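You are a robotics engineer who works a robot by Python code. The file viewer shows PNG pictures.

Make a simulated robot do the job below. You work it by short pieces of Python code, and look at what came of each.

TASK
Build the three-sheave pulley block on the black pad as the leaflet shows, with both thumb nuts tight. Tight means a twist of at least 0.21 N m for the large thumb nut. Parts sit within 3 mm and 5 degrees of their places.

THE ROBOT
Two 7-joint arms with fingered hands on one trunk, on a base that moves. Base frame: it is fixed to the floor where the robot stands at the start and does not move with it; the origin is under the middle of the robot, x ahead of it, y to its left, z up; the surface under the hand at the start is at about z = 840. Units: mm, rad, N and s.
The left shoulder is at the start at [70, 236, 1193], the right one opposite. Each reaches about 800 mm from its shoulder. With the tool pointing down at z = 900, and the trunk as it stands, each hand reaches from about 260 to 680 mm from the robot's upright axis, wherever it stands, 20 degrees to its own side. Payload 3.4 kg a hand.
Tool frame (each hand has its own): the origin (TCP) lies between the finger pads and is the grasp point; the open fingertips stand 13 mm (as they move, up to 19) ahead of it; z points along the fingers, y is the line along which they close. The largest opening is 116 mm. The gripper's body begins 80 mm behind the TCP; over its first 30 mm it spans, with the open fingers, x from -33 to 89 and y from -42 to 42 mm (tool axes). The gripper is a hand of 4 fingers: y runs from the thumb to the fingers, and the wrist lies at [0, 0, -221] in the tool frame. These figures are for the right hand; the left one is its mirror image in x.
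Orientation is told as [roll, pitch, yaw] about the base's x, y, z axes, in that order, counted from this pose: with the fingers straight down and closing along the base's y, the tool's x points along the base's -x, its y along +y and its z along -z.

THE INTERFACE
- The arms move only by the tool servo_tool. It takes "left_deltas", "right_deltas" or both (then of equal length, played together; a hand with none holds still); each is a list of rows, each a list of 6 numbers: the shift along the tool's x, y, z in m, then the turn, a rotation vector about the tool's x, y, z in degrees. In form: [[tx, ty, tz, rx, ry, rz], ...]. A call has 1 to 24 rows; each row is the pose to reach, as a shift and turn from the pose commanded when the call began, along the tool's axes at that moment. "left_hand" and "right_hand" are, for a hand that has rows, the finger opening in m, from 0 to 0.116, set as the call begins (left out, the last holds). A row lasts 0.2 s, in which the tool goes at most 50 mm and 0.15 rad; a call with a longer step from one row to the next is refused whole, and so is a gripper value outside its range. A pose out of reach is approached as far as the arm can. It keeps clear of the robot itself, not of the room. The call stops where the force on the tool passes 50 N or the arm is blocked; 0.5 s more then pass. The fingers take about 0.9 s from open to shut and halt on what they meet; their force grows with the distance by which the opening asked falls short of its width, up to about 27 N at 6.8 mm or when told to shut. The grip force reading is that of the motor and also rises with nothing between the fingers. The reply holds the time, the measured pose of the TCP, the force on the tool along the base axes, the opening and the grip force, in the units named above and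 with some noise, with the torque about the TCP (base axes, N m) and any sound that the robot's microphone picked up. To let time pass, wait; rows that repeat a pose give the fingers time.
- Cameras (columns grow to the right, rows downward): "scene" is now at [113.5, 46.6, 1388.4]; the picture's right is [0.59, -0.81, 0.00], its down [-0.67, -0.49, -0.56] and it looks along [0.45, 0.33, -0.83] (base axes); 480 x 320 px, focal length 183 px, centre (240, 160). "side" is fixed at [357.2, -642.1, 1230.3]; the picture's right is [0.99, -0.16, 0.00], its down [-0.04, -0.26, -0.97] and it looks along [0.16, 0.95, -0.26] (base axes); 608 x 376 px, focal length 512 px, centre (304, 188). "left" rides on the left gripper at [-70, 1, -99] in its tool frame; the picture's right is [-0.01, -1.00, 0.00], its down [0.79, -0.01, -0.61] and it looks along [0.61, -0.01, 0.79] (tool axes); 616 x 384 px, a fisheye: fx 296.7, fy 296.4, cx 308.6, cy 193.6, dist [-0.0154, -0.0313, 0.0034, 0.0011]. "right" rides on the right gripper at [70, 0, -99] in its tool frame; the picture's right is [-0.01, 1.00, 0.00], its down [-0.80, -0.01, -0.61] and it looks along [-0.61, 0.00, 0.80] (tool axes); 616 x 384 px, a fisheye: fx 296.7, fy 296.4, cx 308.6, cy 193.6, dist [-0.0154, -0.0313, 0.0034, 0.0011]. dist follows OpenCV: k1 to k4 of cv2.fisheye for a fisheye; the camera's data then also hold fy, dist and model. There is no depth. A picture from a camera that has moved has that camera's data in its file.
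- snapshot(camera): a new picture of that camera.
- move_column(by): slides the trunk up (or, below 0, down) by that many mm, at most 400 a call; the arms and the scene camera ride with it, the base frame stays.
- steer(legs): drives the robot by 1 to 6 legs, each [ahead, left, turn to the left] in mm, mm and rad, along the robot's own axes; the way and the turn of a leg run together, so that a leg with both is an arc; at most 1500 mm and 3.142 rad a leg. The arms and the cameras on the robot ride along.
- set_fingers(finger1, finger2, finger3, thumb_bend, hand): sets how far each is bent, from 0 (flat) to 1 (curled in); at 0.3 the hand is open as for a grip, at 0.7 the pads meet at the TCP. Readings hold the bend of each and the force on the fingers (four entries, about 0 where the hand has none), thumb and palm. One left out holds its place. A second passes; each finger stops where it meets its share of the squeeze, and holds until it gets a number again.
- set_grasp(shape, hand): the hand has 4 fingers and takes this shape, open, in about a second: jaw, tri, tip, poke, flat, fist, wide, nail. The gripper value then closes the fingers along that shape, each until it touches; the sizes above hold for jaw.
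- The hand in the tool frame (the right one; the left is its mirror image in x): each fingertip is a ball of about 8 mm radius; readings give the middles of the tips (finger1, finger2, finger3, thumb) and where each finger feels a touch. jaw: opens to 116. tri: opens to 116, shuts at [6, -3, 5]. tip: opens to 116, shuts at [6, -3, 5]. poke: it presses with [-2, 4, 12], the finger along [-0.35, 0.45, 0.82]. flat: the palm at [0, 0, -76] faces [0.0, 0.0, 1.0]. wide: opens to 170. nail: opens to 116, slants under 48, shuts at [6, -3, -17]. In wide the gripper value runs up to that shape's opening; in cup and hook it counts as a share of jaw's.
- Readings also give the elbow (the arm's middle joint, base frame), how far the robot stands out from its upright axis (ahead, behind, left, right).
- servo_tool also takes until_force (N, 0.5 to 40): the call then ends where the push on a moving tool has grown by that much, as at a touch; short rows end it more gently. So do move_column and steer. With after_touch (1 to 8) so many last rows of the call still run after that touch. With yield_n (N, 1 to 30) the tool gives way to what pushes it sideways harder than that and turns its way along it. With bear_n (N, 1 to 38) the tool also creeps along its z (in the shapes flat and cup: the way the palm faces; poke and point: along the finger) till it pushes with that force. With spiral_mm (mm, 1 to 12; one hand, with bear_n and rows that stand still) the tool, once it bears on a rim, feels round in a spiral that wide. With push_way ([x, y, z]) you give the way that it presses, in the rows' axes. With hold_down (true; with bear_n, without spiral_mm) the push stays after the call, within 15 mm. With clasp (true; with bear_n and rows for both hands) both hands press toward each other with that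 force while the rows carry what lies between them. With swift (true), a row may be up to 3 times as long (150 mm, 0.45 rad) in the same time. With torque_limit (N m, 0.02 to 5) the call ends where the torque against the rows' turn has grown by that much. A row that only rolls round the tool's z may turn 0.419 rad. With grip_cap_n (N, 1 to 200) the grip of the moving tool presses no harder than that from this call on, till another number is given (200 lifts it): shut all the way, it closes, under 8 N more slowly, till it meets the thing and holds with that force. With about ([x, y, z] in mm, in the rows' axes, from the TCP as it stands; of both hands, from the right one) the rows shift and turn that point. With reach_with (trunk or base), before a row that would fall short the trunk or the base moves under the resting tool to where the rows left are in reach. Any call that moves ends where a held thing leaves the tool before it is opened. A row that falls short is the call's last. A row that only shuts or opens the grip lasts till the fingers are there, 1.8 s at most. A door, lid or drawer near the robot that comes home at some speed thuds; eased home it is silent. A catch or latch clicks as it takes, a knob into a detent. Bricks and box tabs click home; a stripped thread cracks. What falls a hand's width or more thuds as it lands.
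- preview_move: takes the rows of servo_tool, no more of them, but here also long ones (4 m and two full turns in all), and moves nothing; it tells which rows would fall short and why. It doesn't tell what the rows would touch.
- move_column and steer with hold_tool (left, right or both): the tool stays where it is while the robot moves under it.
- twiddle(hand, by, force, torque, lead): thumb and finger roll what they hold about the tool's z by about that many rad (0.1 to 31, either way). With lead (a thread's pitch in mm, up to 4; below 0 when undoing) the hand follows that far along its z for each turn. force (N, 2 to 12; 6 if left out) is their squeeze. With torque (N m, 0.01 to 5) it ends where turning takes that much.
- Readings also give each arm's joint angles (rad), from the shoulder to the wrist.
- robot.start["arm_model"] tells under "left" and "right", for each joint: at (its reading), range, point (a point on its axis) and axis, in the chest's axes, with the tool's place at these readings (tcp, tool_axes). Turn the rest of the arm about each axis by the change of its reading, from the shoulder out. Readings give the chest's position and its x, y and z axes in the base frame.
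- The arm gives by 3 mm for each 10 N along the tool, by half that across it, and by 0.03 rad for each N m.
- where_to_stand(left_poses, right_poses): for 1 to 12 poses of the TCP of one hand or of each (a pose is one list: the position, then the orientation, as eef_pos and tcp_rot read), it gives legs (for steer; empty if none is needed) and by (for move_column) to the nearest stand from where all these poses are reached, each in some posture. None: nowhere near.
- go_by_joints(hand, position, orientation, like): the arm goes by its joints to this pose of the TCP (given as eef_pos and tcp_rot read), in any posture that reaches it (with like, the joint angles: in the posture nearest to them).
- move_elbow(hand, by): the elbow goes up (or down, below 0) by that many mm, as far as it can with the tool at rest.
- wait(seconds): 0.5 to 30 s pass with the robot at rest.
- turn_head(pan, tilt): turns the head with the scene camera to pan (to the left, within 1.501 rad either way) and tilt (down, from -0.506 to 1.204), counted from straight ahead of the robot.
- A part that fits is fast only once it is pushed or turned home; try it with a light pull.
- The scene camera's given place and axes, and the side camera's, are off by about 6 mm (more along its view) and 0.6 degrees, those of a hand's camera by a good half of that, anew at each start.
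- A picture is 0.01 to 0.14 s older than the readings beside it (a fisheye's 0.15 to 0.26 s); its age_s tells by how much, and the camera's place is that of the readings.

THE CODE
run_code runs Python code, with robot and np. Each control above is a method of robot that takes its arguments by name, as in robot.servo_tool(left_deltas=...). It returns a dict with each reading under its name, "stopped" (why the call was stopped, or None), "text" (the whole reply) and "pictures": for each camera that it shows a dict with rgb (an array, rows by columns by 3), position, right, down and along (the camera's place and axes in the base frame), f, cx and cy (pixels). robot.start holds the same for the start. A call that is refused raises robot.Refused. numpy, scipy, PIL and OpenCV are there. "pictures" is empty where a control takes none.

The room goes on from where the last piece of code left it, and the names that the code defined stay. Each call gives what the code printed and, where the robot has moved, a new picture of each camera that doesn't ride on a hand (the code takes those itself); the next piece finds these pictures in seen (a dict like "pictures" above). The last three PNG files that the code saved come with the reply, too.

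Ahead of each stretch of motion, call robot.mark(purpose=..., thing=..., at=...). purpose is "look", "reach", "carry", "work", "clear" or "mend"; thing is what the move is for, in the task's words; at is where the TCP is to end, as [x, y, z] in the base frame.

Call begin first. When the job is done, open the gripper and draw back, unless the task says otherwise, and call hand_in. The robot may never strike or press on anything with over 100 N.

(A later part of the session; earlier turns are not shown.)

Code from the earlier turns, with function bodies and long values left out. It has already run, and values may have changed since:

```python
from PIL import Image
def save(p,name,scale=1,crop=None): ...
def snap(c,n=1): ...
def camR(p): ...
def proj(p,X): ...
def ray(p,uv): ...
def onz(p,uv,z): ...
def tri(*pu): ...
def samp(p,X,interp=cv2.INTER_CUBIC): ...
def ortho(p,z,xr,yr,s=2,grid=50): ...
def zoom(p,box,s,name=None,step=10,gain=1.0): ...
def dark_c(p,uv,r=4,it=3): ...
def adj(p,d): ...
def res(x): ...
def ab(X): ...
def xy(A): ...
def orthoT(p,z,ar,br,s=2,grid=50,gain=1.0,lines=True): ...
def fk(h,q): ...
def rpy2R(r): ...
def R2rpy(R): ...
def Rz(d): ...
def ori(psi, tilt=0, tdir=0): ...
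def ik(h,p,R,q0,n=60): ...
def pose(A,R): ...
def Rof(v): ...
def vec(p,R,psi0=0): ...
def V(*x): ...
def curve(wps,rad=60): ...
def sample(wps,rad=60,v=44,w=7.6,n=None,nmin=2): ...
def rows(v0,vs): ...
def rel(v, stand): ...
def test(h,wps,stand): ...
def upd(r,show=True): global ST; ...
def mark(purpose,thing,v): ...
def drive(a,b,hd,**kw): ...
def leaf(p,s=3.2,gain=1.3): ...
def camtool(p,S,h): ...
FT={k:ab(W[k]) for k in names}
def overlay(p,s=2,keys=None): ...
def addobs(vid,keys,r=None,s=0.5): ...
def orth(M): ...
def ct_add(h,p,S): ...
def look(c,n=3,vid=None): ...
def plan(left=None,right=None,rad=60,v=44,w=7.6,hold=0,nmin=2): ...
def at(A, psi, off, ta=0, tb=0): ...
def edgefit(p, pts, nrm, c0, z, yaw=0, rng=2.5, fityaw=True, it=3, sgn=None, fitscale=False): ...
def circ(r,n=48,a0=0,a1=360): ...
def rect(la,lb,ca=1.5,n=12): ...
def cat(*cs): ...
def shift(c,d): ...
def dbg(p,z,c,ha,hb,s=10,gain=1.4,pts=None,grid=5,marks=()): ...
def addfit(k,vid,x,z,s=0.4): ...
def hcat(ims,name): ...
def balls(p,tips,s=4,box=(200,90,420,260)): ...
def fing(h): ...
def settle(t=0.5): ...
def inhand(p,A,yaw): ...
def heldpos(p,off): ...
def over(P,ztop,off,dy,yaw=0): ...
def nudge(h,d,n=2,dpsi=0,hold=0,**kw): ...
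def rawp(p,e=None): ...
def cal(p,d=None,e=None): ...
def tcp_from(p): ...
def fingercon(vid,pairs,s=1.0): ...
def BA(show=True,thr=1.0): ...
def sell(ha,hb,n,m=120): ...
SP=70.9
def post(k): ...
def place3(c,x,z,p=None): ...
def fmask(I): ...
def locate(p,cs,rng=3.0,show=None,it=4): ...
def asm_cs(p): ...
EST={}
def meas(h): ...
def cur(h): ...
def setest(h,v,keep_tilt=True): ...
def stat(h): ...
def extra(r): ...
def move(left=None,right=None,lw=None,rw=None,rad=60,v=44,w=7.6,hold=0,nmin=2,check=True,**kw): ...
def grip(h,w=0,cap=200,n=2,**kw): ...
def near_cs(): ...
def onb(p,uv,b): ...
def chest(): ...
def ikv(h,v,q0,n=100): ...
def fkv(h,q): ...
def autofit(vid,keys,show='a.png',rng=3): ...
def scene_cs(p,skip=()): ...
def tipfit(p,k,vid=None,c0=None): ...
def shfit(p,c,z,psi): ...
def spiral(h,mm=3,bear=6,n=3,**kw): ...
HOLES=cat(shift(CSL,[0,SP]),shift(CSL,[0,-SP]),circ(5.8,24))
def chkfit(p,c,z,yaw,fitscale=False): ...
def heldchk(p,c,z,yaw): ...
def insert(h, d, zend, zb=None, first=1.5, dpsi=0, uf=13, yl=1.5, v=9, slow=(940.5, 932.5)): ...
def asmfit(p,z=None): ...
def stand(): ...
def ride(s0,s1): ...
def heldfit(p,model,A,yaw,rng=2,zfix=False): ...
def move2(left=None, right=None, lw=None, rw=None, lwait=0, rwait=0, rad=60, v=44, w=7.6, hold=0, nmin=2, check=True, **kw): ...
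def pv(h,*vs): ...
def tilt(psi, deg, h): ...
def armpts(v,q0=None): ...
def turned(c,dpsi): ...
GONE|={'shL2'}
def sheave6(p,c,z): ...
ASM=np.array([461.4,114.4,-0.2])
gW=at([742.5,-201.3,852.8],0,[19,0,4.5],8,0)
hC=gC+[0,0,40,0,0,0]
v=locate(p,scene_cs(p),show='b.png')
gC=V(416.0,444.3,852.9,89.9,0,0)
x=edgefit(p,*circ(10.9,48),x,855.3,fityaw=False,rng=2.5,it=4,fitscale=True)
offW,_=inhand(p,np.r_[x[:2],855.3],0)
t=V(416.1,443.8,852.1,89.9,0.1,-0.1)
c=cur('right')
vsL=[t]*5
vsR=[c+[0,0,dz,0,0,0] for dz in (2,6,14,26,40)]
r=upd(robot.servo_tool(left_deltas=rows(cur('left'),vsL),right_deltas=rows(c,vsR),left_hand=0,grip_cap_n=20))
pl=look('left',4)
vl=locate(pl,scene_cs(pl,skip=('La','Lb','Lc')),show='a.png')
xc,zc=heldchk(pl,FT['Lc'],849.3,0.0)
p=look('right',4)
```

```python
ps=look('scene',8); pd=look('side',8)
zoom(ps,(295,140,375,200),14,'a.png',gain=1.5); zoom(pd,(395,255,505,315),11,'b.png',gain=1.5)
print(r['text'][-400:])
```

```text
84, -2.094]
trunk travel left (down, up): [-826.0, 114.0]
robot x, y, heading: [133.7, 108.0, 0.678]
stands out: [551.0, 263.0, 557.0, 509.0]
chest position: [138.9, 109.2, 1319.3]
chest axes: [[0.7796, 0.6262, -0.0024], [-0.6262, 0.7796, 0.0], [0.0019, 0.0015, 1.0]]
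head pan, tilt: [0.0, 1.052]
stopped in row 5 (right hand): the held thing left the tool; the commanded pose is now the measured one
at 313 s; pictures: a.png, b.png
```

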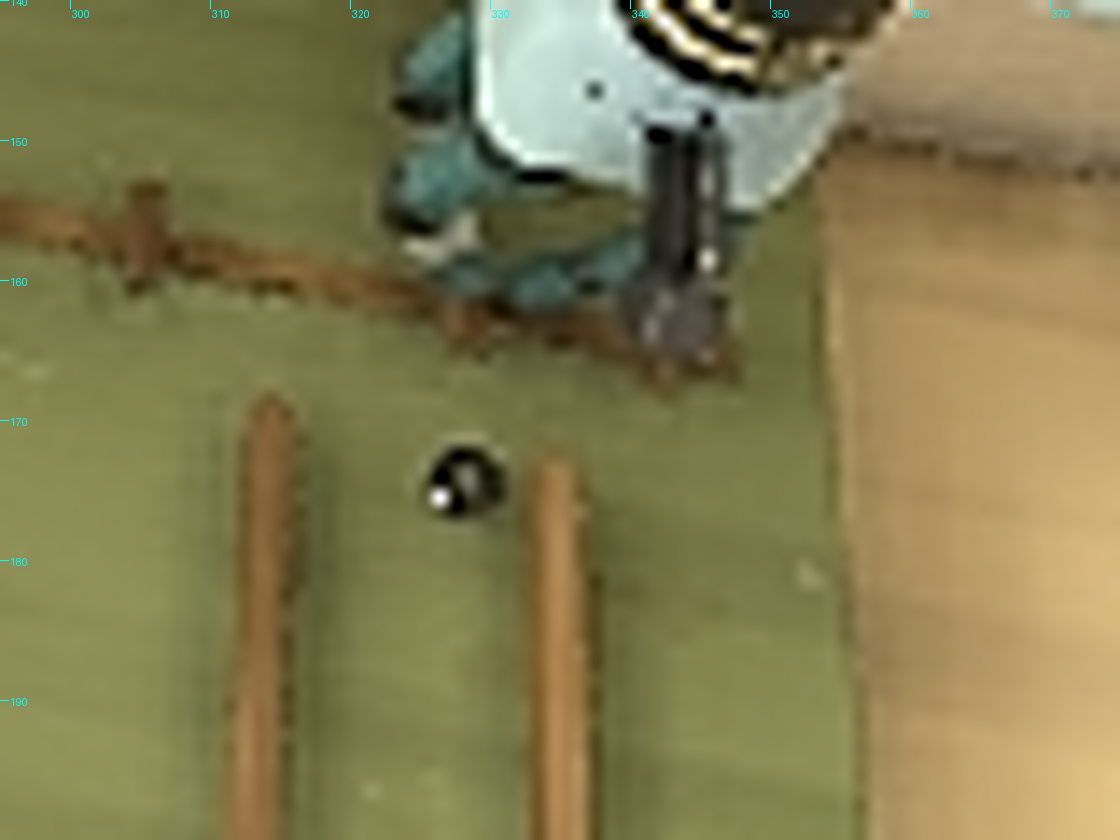

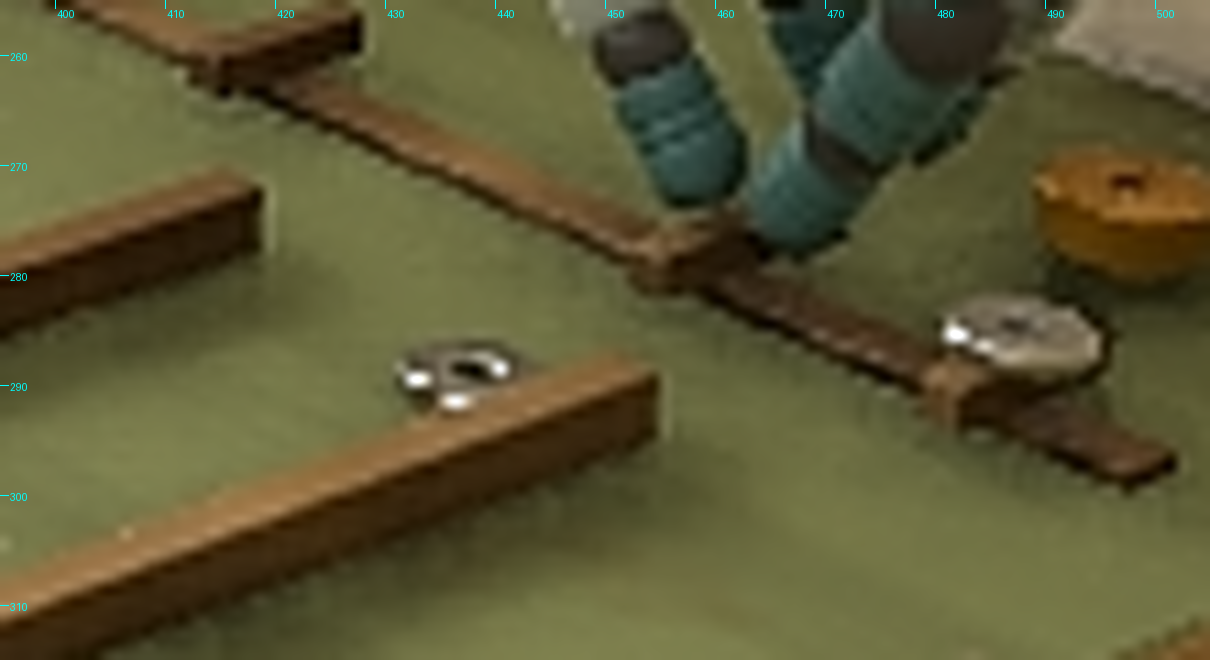

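```python
qs,qd=cal(ps),cal(pd)
X,e=tri((qs,np.array([327.8,173.9])),(qd,np.array([436.6,288.2]))); print(ab(X),e)
for z in (843,845,847): print(z,ab(onz(qs,np.array([327.8,173.9]),z)),ab(onz(qd,np.array([436.6,288.2]),z)))
print('w2 check',proj(qd,xy([742.5,-256.3,855.3])), 'rail end',ab(onz(qs,np.array([334.3,172]),852)),ab(onz(qd,np.array([452.3,287.5]),852)))
p=look('right',10); zoom(p,(150,70,230,160),11,'a.png',gain=1.6)
x=edgefit(p,*circ(10.9,48),FT['w2'],855.3,fityaw=False,rng=2.5,it=4,fitscale=True); print(x,edgefit.dbg[1:],ab(cal(p)['position']))
dbg(p,855.3,x,25,22,16,1.8,grid=2).save('b.png')
```

```text
[ 683.65 -201.07  842.86] [array([-0.1,  0.1]), array([ 0.2, -0.1])]
843 [ 684.03 -201.3   843.  ] [ 682.71 -201.43  843.  ]
845 [ 682.85 -200.49  845.  ] [ 679.49 -204.12  845.  ]
847 [ 681.67 -199.69  847.  ] [ 676.27 -206.82  847.  ]
w2 check [487.38 284.56] rail end [ 693.45 -223.11  852.  ] [ 691.56 -226.42  852.  ]
[ 740.3  -251.86    0.  ] (np.float64(0.04996464789365758), np.float64(-0.6214667891570391)) [ 681.05 -201.29  952.29]
at 313 s; pictures: a.png, b.png
```

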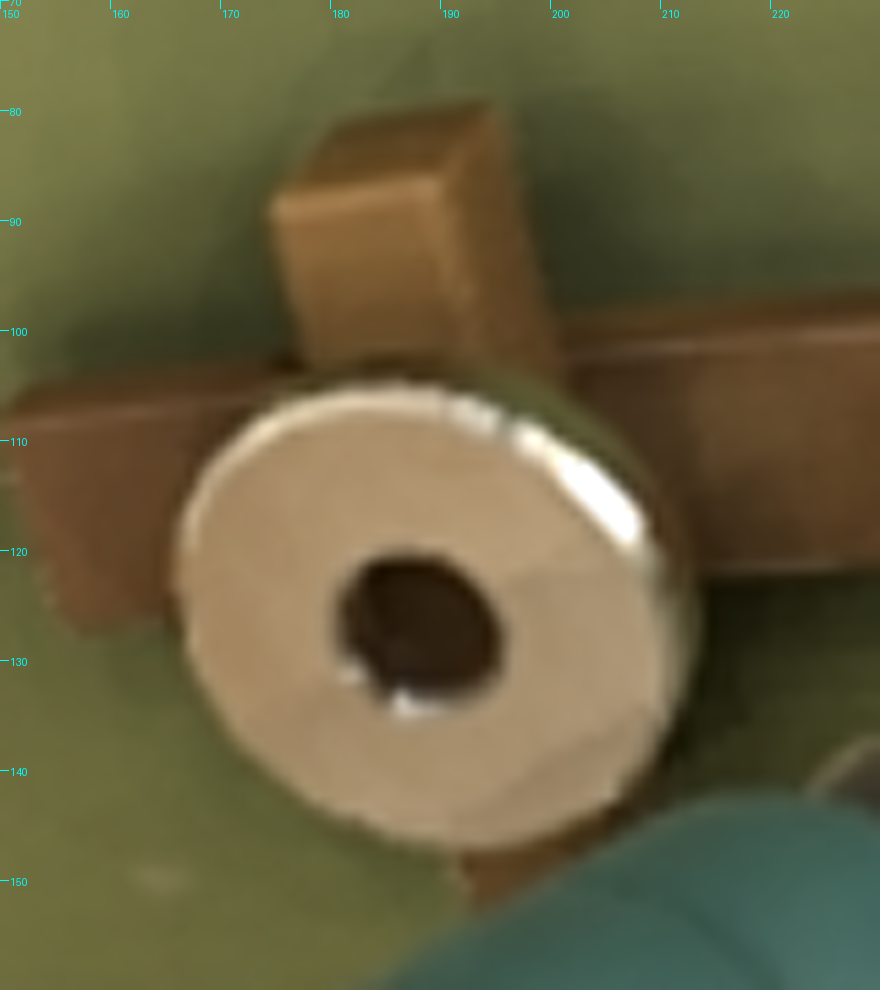

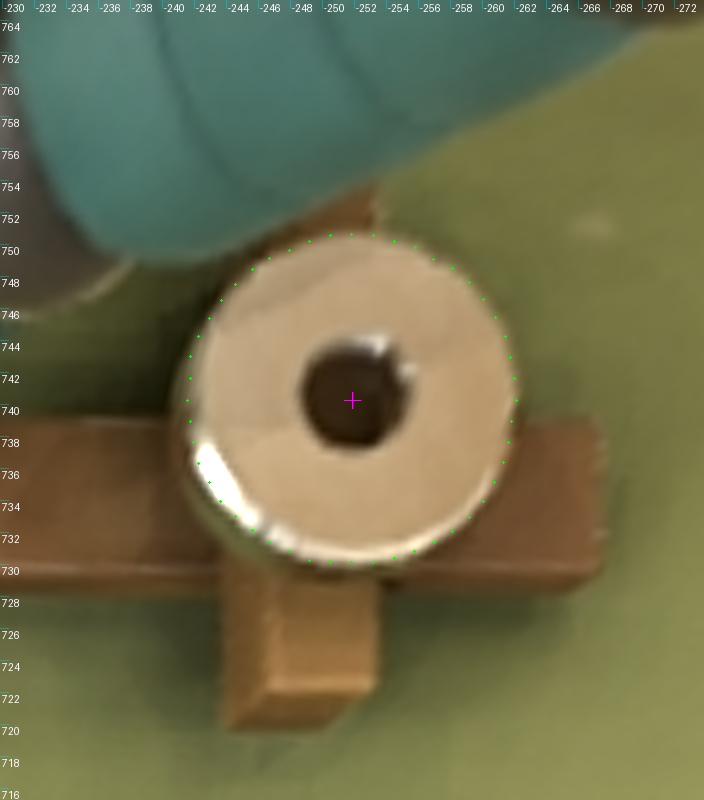

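```python
FT['w1']=np.array([683.5,-201.2,843.7])
mark('reach','cheek',cur('left'))
grip('left',0,cap=20,n=3)
setest('right',stat('right'))
pl=look('left',5); vl=locate(pl,scene_cs(pl,skip=('La','Lb','Lc')),show='a.png'); print(vl); xc,zc=heldchk(pl,FT['Lc'],849.3,0.0); print(xc,zc)
offC,dyC=inhand(pl,np.r_[xc[:2],zc],xc[2]); print(offC,dyC)
```

```text
left t 314.3 [415.8, 443.2, 852.6, 90.1, 0.1, -0.4] F [-0.7 -0.   1.2] T [-0.02  0.13 -0.01] w 83.5 g 20.1 stop None
  tip tips [[-19.4, 51.0, 5.3], [19.2, 51.0, 5.0], [19.1, -50.9, 5.4], [-19.0, -49.5, 3.7]] bend [0.4, 0.4, 0.41, 0.42] ff [19.4, 18.1, 16.7, 0.1, 19.0, 0.1] [('left_touch', [[-18.4, 47.1, 4.4], [18.7, 46.2, 5.4], [18.4, -45.0, 5.0], [-18.0, -44.7, 4.9]])]
right t 314.3 [760.8, -201.7, 868.3, -0.2, 8.1, -0.1] F [ 0.3 -0.2  1.1] T [ 0.04  0.01 -0.01] w 0.0 g 20.1 stop None
  locate: e [ 0.51  0.   -0.23  0.   -0.    0.01] inliers 4 / 4
[416.56 444.14 851.72  90.04   0.14  -0.37]
  outline [415.68 436.52   0.16] [ 0.11 -0.37] holes [415.55 436.45   0.21] [ 0.11 -0.  ]
  outline [415.68 436.13   0.16] [ 0.11 -0.11] holes [415.45 436.16   0.33] [ 0.14 -0.11]
  outline [415.69 436.21   0.17] [ 0.11 -0.16] holes [415.45 436.21   0.3 ] [ 0.12 -0.09]
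[415.57 436.21   0.24] 848.9286444269128
[7.91 1.01 2.84] -89.80457051156168
at 314 s; pictures: scene, side, a.png
```

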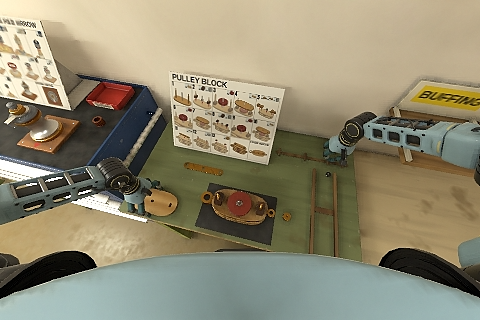

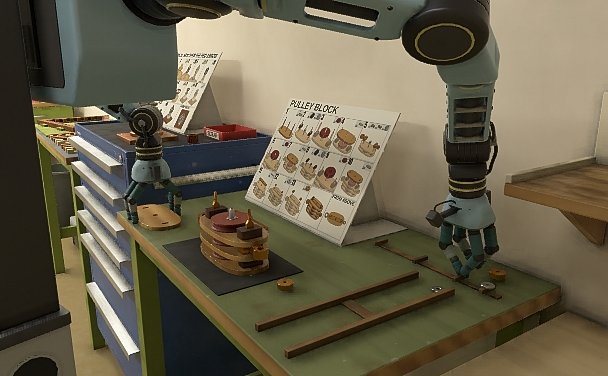

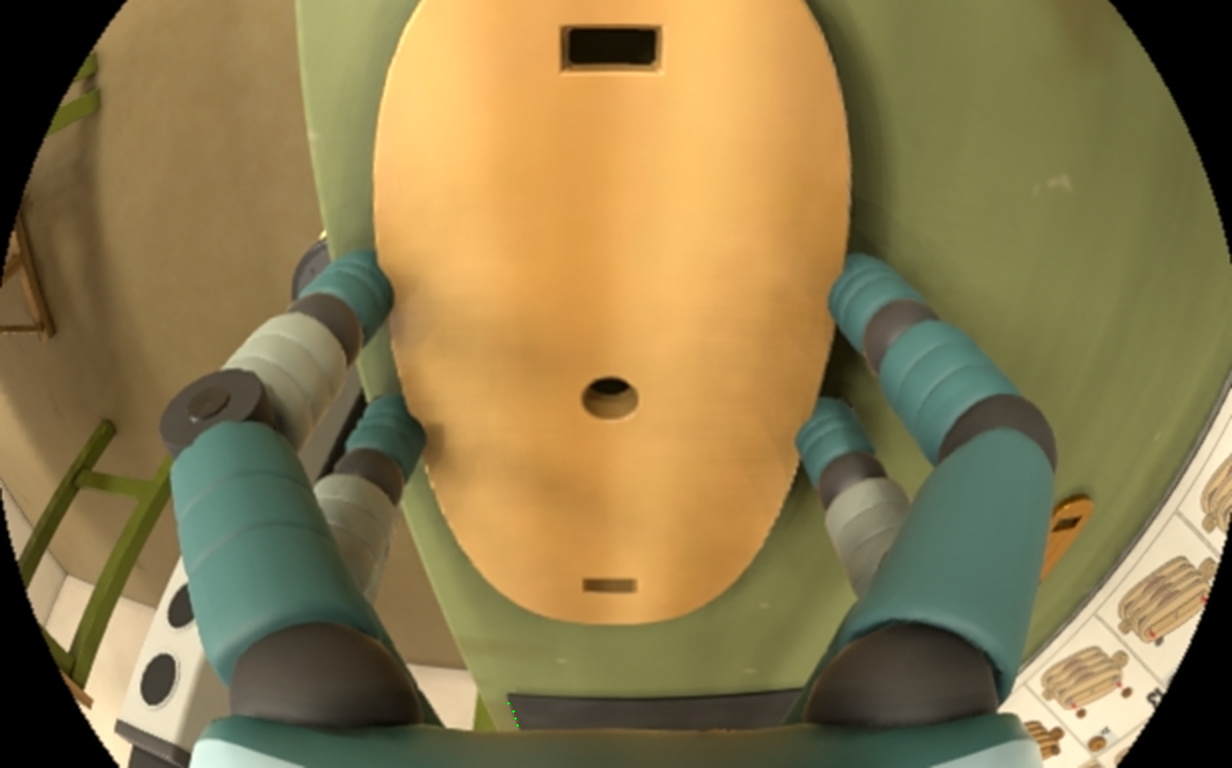

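```python
setest('left',(vl+cur('left'))/2); GONE|={'La','Lb','Lc'}
hl=over(ASM,974.5,offC,dyC,ASM[2]); print(hl)
hr=V(683.5,-182.2,890,90); c=cur('left'); d=cur('right')
mark('carry','cheek',hl)
r=move2(left=[c+[0,-1,60,0,0,0],V(445,335,992,hl[3]),V(hl[0],hl[1]+10,989,hl[3]),hl],right=[V(740,-197,900,25,5,0),hr],rad=30,hold=2,v=36)
fing('left')
pl=look('left',5); vl=locate(pl,scene_cs(pl),show='a.png'); print(vl,heldpos(pl,offC))
xc,zc=heldchk(pl,heldpos(pl,offC),heldpos(pl,offC)[2],vl[3]+dyC); print('cheek',xc,zc)
slotL=xc[:2]+Rz(xc[2])[:2,:2]@[0,SP]; print('slotL',slotL,post('L'))
dbg(pl,957.4,post('L'),12,12,30,1.6,grid=2,marks=[slotL],pts=[]).save('b.png')
p=look('right',5); Image.fromarray(np.clip(p['rgb']*1.3,0,255).astype(np.uint8)).resize((1232,768),Image.LANCZOS).save('c.png')
```

```text
[462.46 122.3  977.34  89.6    0.     0.  ]
left t 318.6 [462.0, 122.5, 978.3, 89.6, 0.3, -0.2] F [-0.  -0.2 -1. ] T [ 0.03 -0.   -0.03] w 83.5 g 20.4 stop None
right t 318.6 [682.4, -183.9, 890.8, 89.9, -0.1, -0.1] F [-0.1 -0.   0.4] T [-0.04  0.01  0.02] w 0.0 g 19.9 stop None
  tip tips [[-19.4, 51.0, 5.3], [19.2, 51.0, 5.0], [19.1, -50.9, 5.4], [-19.3, -49.6, 3.8]] bend [0.41, 0.41, 0.41, 0.42] ff [18.5, 18.0, 17.1, 0.0, 19.4, 0.0] [('left_touch', [[-18.6, 46.1, 5.8], [18.4, 45.5, 4.7], [18.2, -45.2, 5.0], [-18.4, -45.2, 3.8]])]
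  locate: e [-0.84 -0.    0.12  0.    0.01  0.  ] inliers 3 / 7
[462.01 122.59 977.51  89.52   0.31  -0.23] [460.95 114.67 974.69]
  outline [461.38 115.47  -0.35] [ 0.3  -0.38] holes [461.18 115.34   0.1 ] [ 0.19 -0.47]
  outline [461.39 115.07  -0.33] [ 0.26 -0.08] holes [461.19 115.13   0.12] [ 0.21 -0.4 ]
  outline [461.39 115.2   -0.34] [ 0.3  -0.17] holes [461.18 115.22   0.11] [ 0.18 -0.44]
cheek [461.28 115.21  -0.12] 974.3850587053411
slotL [461.43 186.11] [461.65 185.3 ]
at 319 s; pictures: scene, side, a.png, b.png, c.png
```

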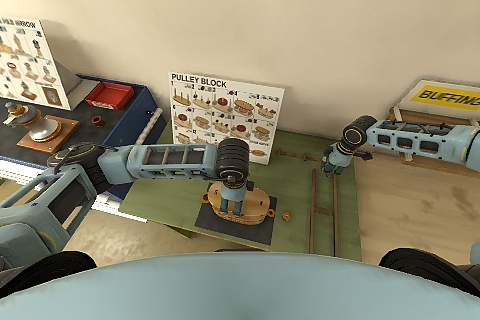

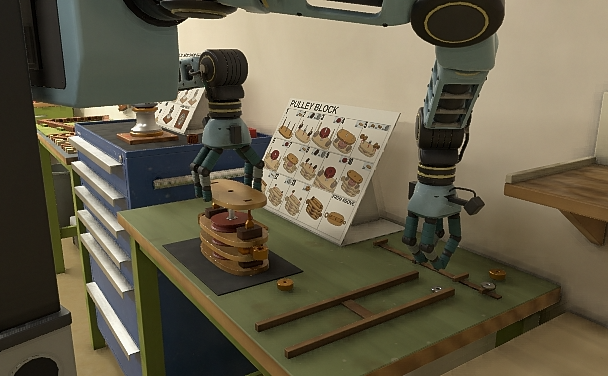

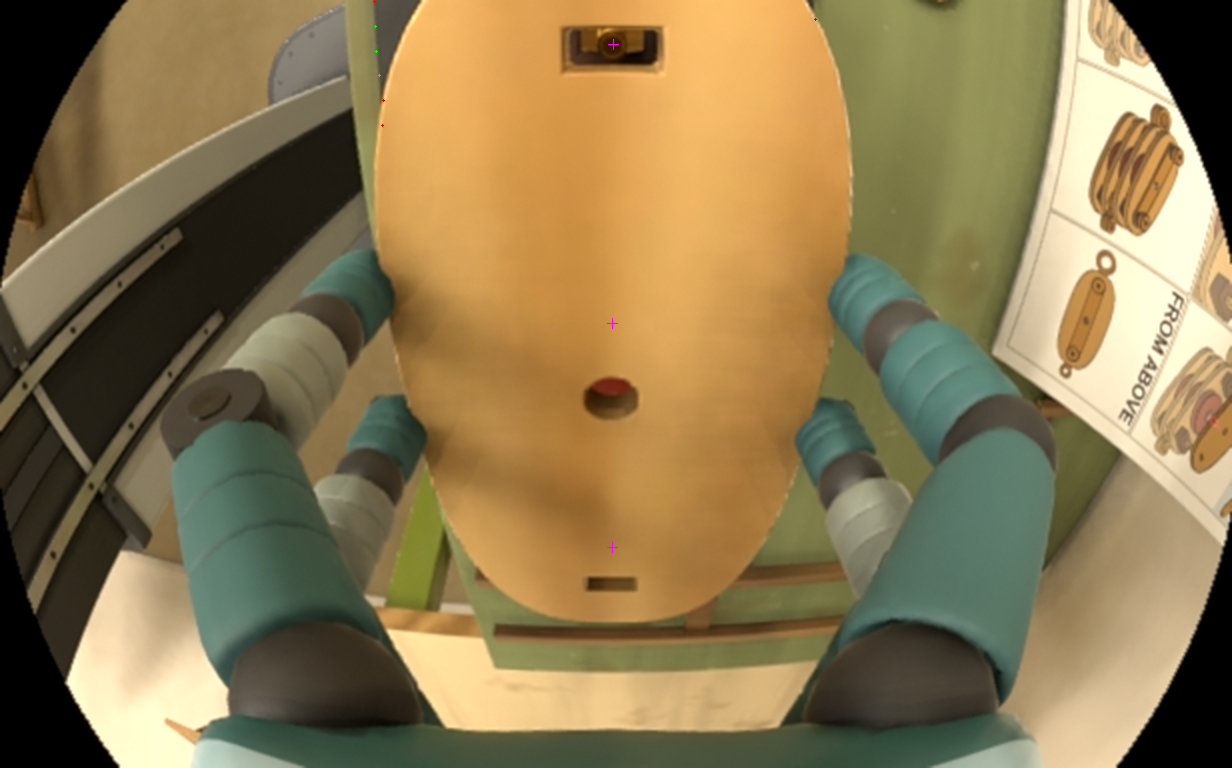

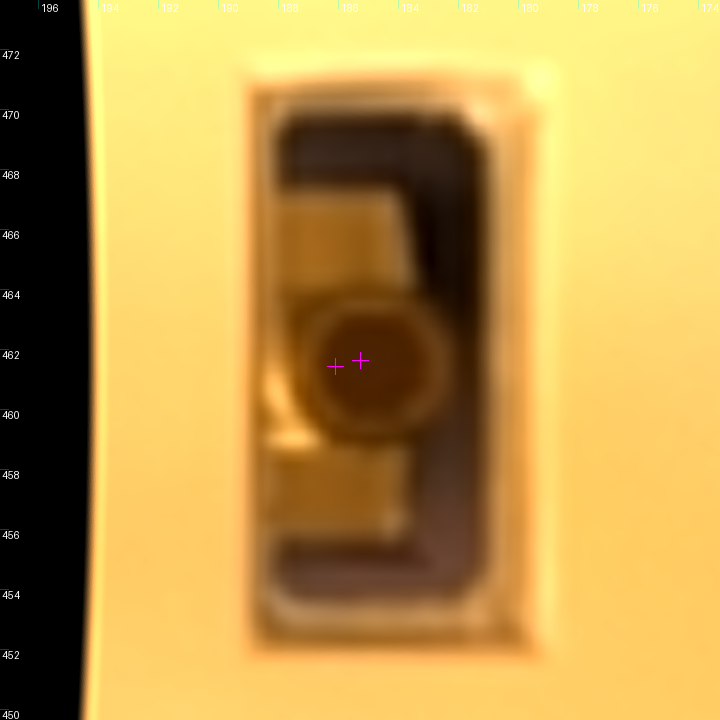

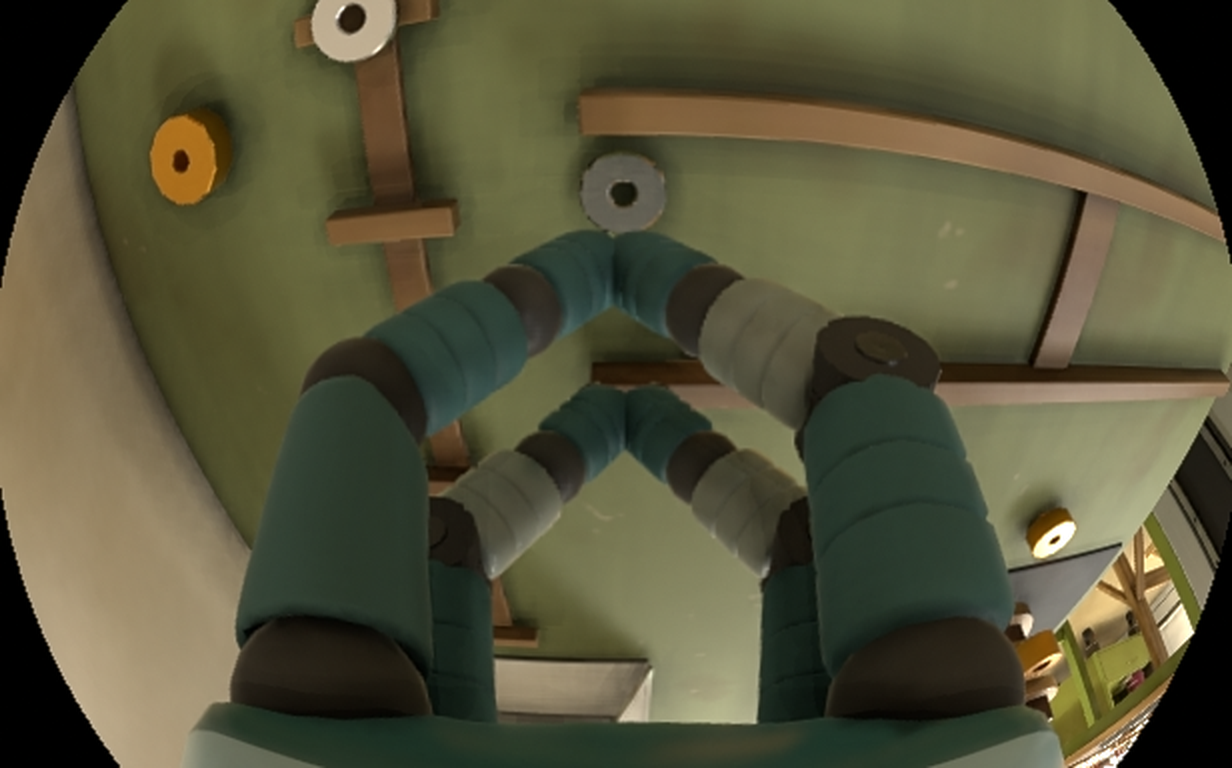

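```python
setest('left',vl)
mark('carry','cheek',V(461.7,122,935))
r=insert('left',np.array([-0.2,-0.55]),934.2,zb=964.7,dpsi=-0.05,uf=12,slow=(942.5,932.5))
pl=look('left',3); Image.fromarray(np.clip(pl['rgb']*1.3,0,255).astype(np.uint8)).resize((1232,768),Image.LANCZOS).save('a.png')
zoom(look('side',2),(170,170,300,290),7,'b.png',gain=1.3)
```

```text
left t 322.7 [461.0, 121.4, 936.0, 89.7, 0.3, -0.2] F [0.1 0.2 1.6] T [-0.07  0.06  0.03] w 83.5 g 19.8 stop None
  tip tips [[-19.4, 51.0, 5.3], [19.2, 51.0, 5.0], [19.1, -50.9, 5.4], [-19.3, -49.6, 3.8]] bend [0.41, 0.41, 0.41, 0.42] ff [18.5, 18.1, 17.2, 0.0, 19.5, 0.0] [('left_touch', [[-17.8, 46.7, 5.8], [18.7, 45.3, 5.4], [19.1, -44.7, 5.3], [-18.4, -44.4, 4.7]])]
at 323 s; pictures: scene, side, a.png, b.png
```

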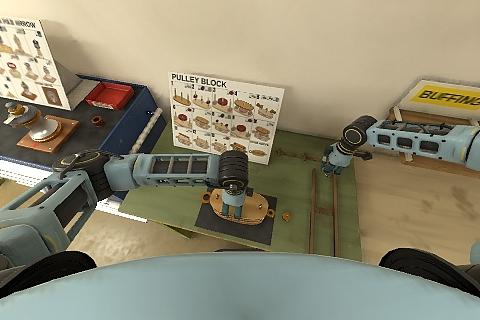

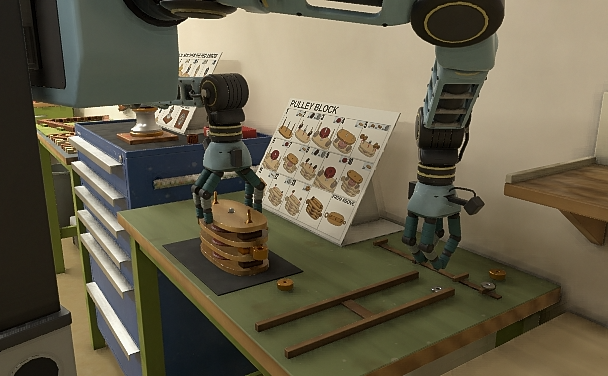

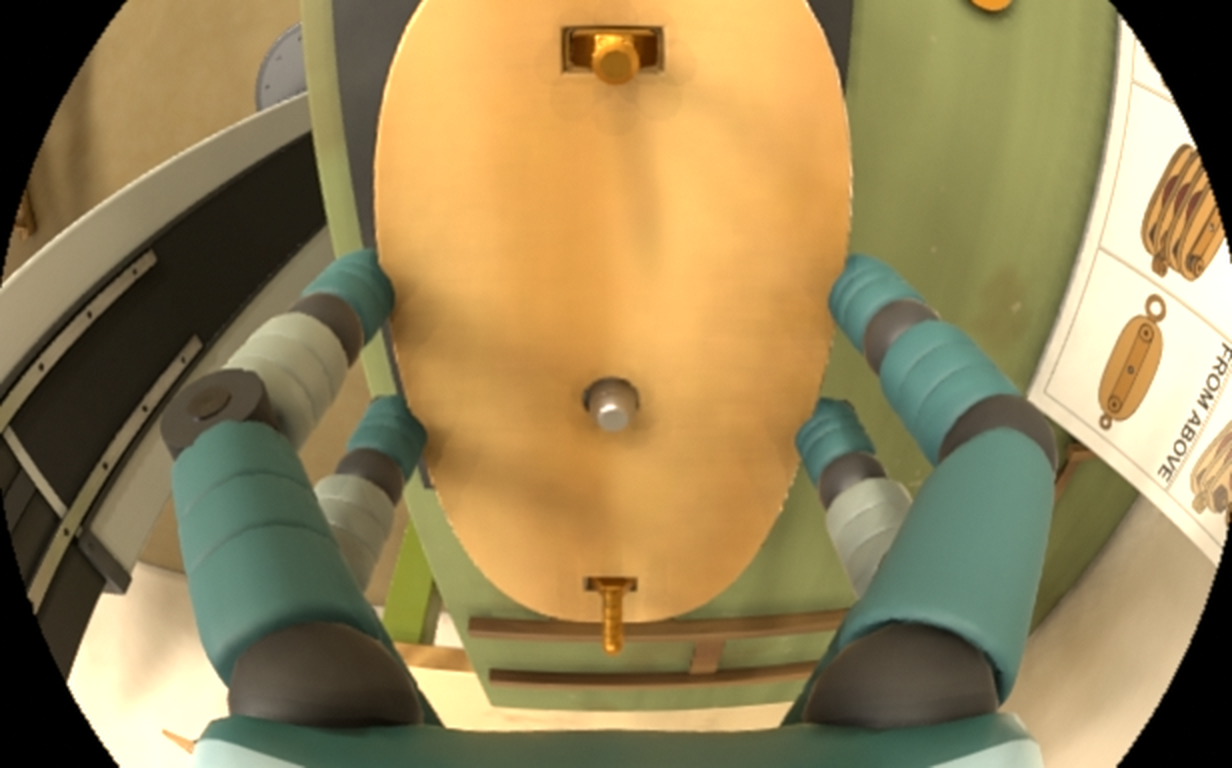

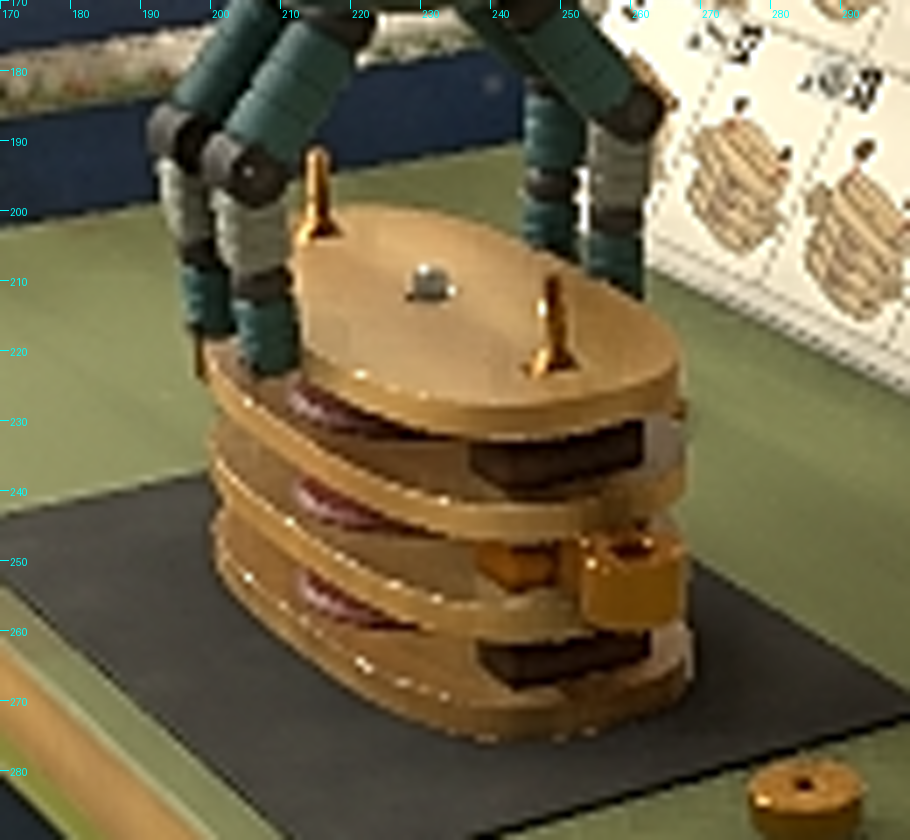

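```python
vl=locate(pl,scene_cs(pl)); xc,zc=heldchk(pl,heldpos(pl,offC),heldpos(pl,offC)[2],vl[3]+dyC); print(vl,xc,zc)
tL,_=tipfit(pl,'L'); print('stud L',tL)
mark('clear','cheek',cur('left')+[0,0,60,0,0,0])
r=upd(robot.set_grasp(shape='nail',hand='left')); extra(r); stat('left'); fing('left')
mark('mend','washer',cur('right'))
r=upd(robot.set_grasp(shape='nail',hand='right')); extra(r); stat('right'); fing('right')
p=look('right',6); v=locate(p,scene_cs(p),show='a.png'); print(v)
xw=edgefit(p,*circ(10.9,48),FT['w1'],843.7,fityaw=False,rng=2.5,it=4,fitscale=True); print(xw,edgefit.dbg[1:])
orthoT(cal(p),843.7,(640,750),(-250,-130),8,10,1.4,lines=False).save('b.png')
```

```text
locate: e [-0.03  0.05  0.53  0.01  0.    0.01] inliers 18 / 20
  outline [460.67 114.72  -0.21] [ 0.23 -0.37] holes [460.47 113.69  -0.33] [0.12 0.12]
  outline [460.69 114.29  -0.24] [ 0.25 -0.1 ] holes [460.46 113.62  -0.32] [0.12 0.15]
  outline [460.7  114.4   -0.24] [ 0.25 -0.17] holes [460.48 113.63  -0.32] [0.11 0.12]
[461.36 121.62 936.81  89.61   0.28  -0.14] [460.59 114.02  -0.28] 933.6653105553091
stud L [460.86 185.92   0.  ]
left t 323.6 [461.2, 122.2, 934.0, 89.7, 0.1, -0.3] F [ 0.7  0.  -0.5] T [ 0.03 -0.01 -0.05] w 113.4 g 0.0 stop None
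  nail tips [[-18.2, 64.0, 5.4], [18.7, 62.9, 4.8], [18.8, -63.9, 5.7], [-18.5, -64.6, 4.9]] bend [0.32, 0.32, 0.31, 0.31] ff [0.0, 0.0, 0.0, 0.1, 0.1, 0.0] []
right t 324.5 [682.2, -183.7, 890.9, 89.9, -0.1, -0.1] F [0.3 0.5 0.3] T [ 0.    0.01 -0.02] w 113.6 g 0.1 stop None
  nail tips [[18.9, 59.4, 6.8], [-18.7, 60.6, 5.4], [-18.7, -62.4, 6.3], [19.7, -64.1, 5.4]] bend [0.35, 0.34, 0.33, 0.31] ff [0.0, 0.0, 0.1, 0.0, 0.0, 0.0] []
  locate: e [ 0.1   0.23 -0.7  -0.03 -0.04  0.04] inliers 31 / 42
[ 682.64 -183.69  890.64   89.92   -0.08   -0.05]
[ 683.09 -204.77    0.  ] (np.float64(0.09608818810084144), np.float64(-0.3926563086427956))
at 325 s; pictures: scene, side, a.png, b.png
```

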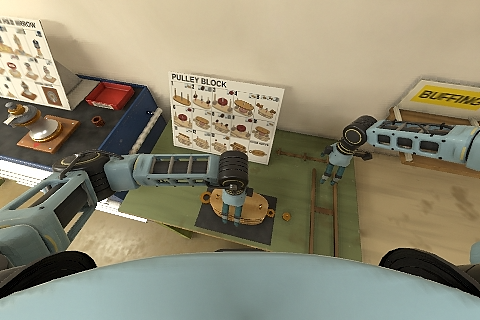

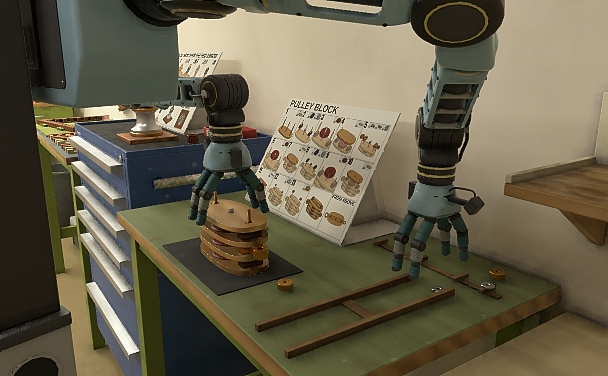

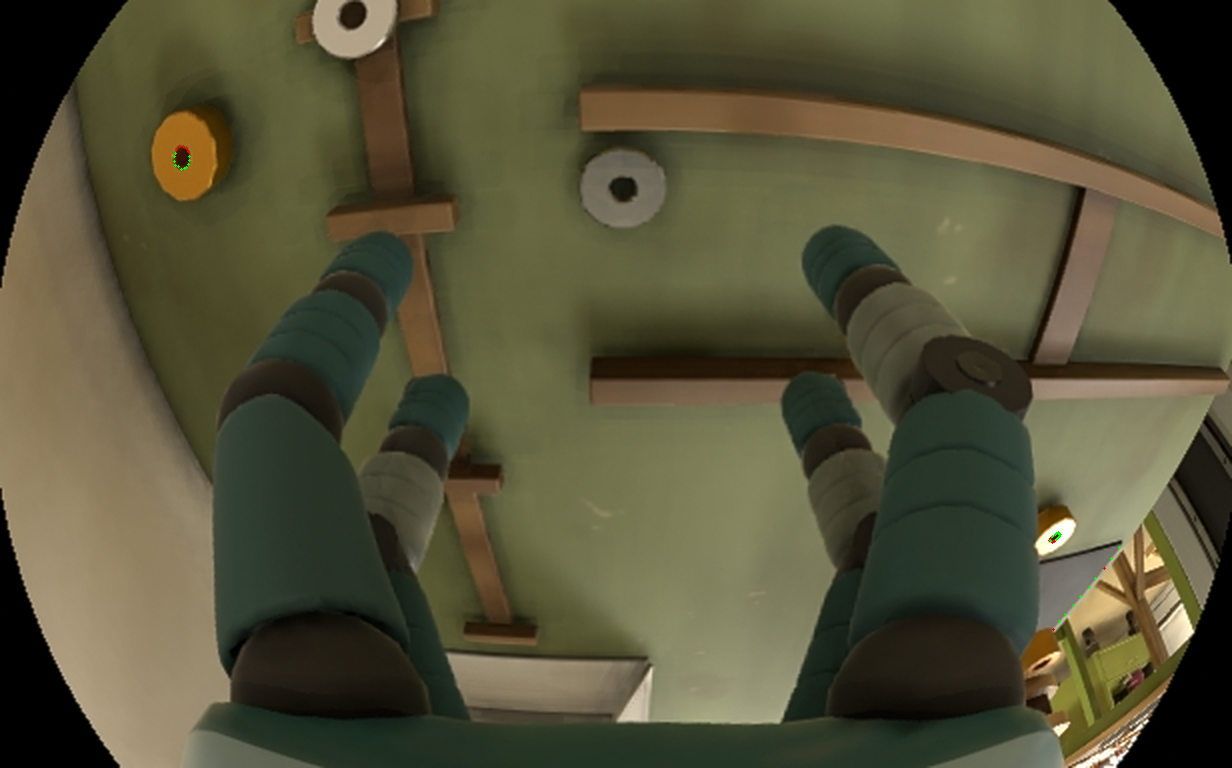

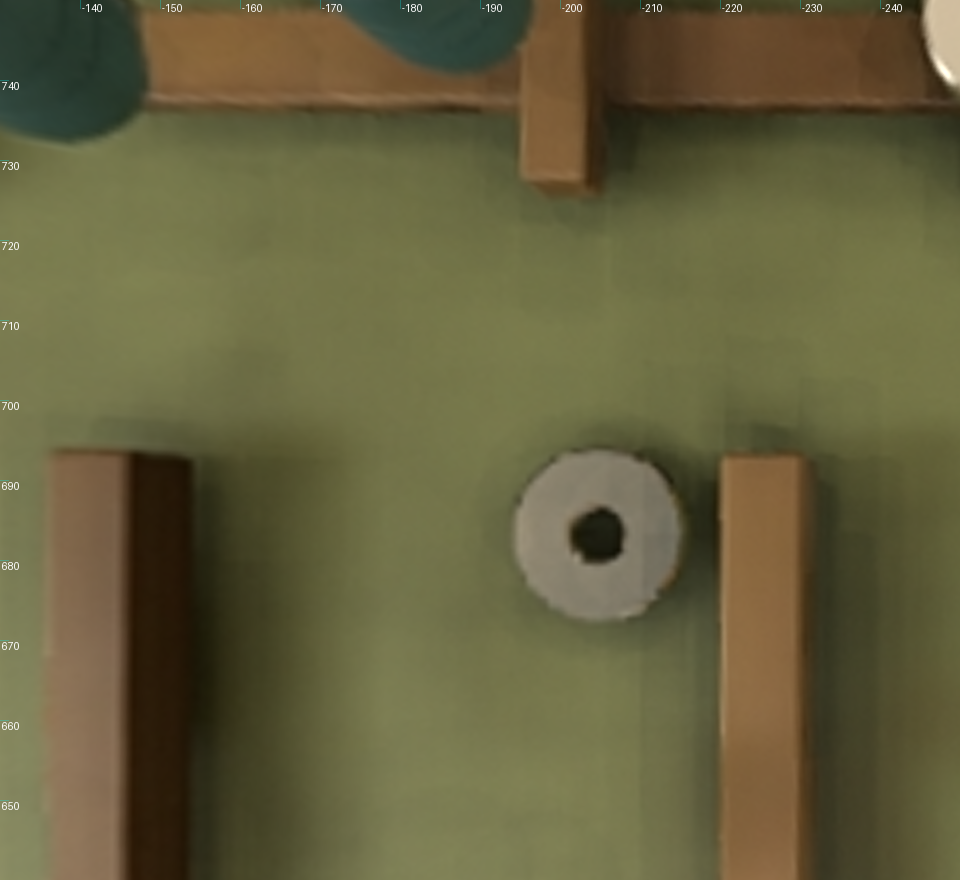

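```python
ASM=np.array([460.8,114.4,-0.25]); TOP=932.6
c=cur('left'); setest('left',V(461.3,122,934.3,89.65,0.1,-0.3)); setest('right',v)
FT['w1']=np.array([683.1,-204.8,843.7])
hl=V(589.9,306.2,872,89.7); hr=V(683.1,-185.8,866,90); c=cur('left')
mark('reach','strap',hl)
r=move2(left=[V(c[0],c[1],992,89.7)],right=[V(683,-185,880,90)],rw=32,nmin=2) if False else None
r=move2(left=[V(c[0],c[1],995,89.7),V(570,270,965,89.7),hl],right=[hr],rw=32,rad=40,hold=1)
fing('right')
pl=look('left',5); vl=locate(pl,scene_cs(pl),show='a.png'); print(vl)
p=look('right',6); v=locate(p,scene_cs(p),show='b.png'); print(v)
xw=edgefit(p,*circ(10.6,48),FT['w1'],843.7,fityaw=False,rng=2.5,it=4,fitscale=True); print(xw,edgefit.dbg[1:])
```

```text
left t 327.2 [590.5, 308.6, 871.8, 89.7, 0.1, -0.3] F [-0.8 -0.4  0.1] T [-0.01 -0.03  0.01] w 115.2 g 0.1 stop None
right t 327.2 [684.1, -185.1, 864.8, 90.0, -0.1, -0.1] F [-0.   0.7  0.2] T [ 0.04  0.04 -0.01] w 31.7 g 0.0 stop None
  nail tips [[18.8, 24.2, -16.5], [-18.9, 24.3, -17.6], [-19.2, -24.3, -16.3], [18.6, -24.5, -17.1]] bend [0.63, 0.62, 0.62, 0.48] ff [0.1, 0.1, 0.0, 0.0, 0.0, 0.0] []
  locate: e [-0.14 -1.3   0.98 -0.02  0.01  0.01] inliers 50 / 56
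[590.52 307.71 871.97  89.62   0.17  -0.24]
  locate: e [-0.18  0.66 -0.25  0.01  0.    0.01] inliers 20 / 28
[ 683.45 -184.65  864.66   90.     -0.12   -0.07]
[ 683.77 -204.72    0.  ] (np.float64(0.0855898253741856), np.float64(0.025553015571704266))
at 327 s; pictures: scene, side, a.png, b.png
```

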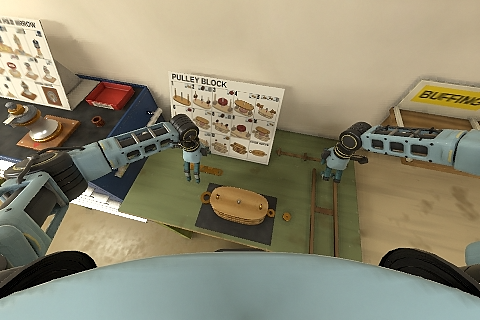

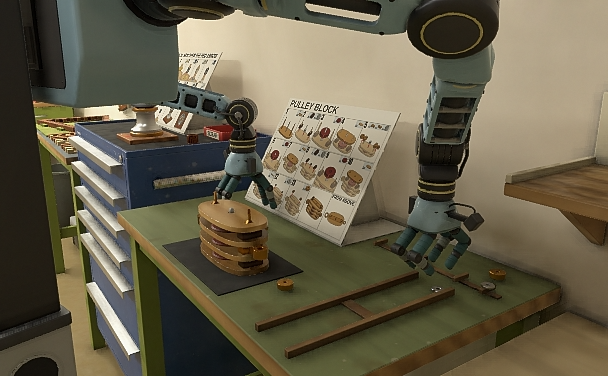

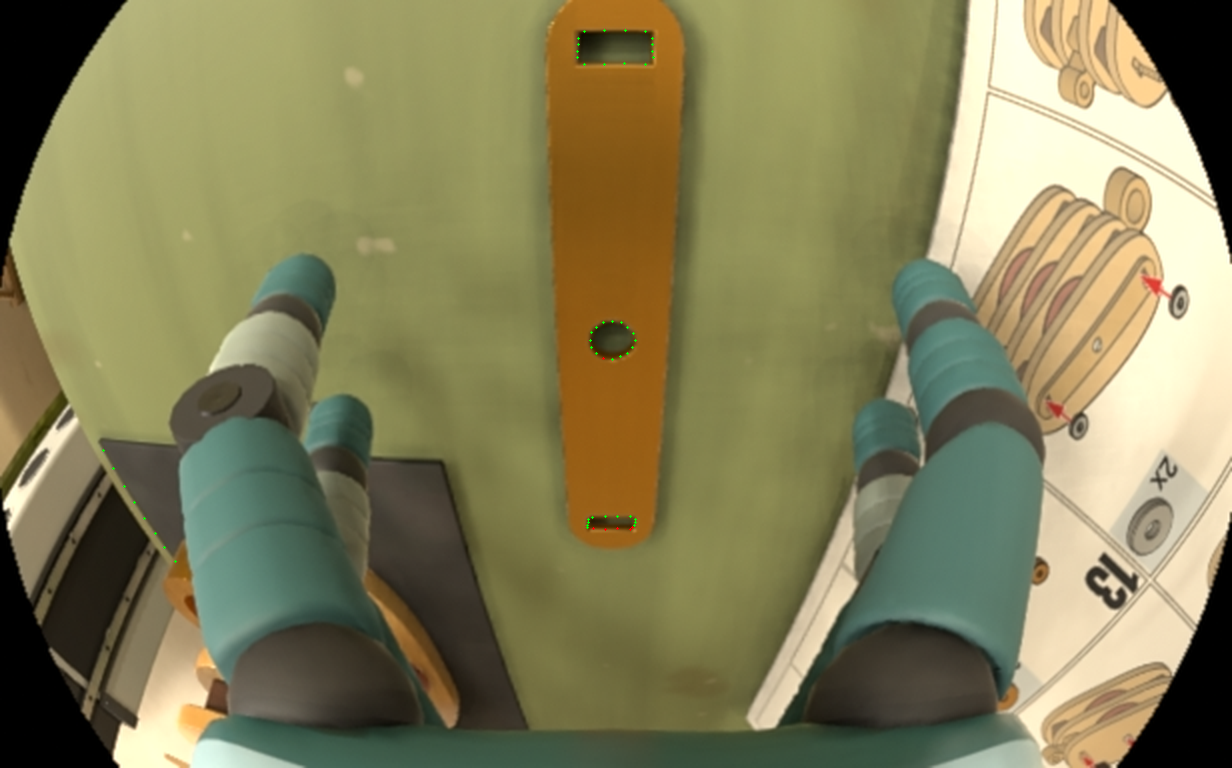

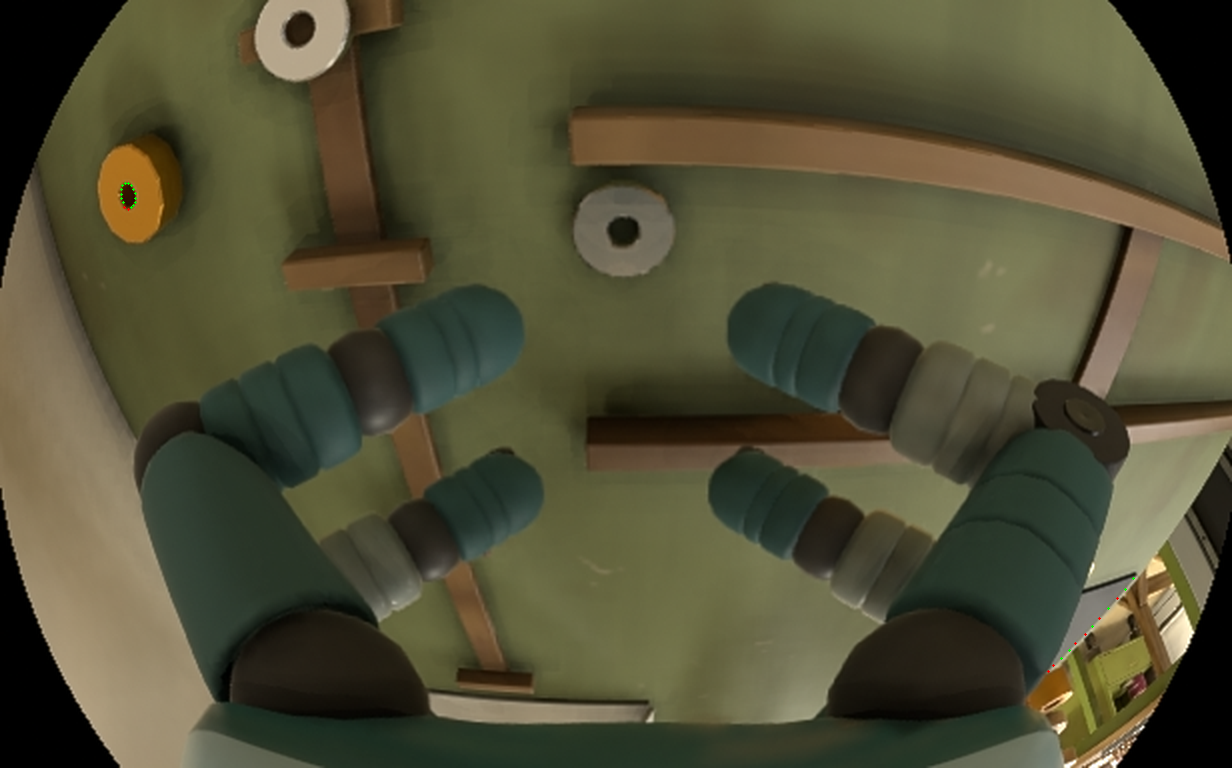

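```python
q=cal(p); P,R=tcp_from(p)
for nm,uv in (('tip',(240,165)),('joint1',(185,191)),('joint2',(85,220))):
    o=R.T@(q['position']-P); d=R.T@ray(q,np.array(uv,float)); print(nm,o+d*(19-o[0])/d[0])
ys=np.linspace(-66,66,23)
STR=(np.array([(s*14.0,y_) for s in (-1,1) for y_ in ys]),np.array([(s*1.0,0) for s in (-1,1) for y_ in ys]))
xo=edgefit(pl,*STR,FT['stc'],843.4,-0.3,rng=2.5,it=4,fitscale=True); print('edges',xo,edgefit.dbg[1:]); e1=edgefit.dbg[0]
xh=edgefit(pl,*HOLES,FT['stc'],843.4,-0.3,rng=1.6,it=4,fitscale=True); print('holes',xh,edgefit.dbg[1:])
dbg(pl,843.4,xh,25,95,7,1.4,pts=np.vstack([e1,edgefit.dbg[0]])).save('a.png')
print(np.abs(HOLES[0]).max(0))
```

```text
tip [ 19.   -23.44 -16.09]
joint1 [ 19.   -37.88 -29.79]
joint2 [ 19.   -70.37 -44.22]
edges [589.93 298.17  -0.35] (np.float64(0.014455192126328191), np.float64(-0.12880732252484303))
holes [589.83 298.2   -0.43] (np.float64(0.10135027122049133), np.float64(-0.3690025920671429))
[ 8.  74.9]
at 327 s; pictures: a.png
```

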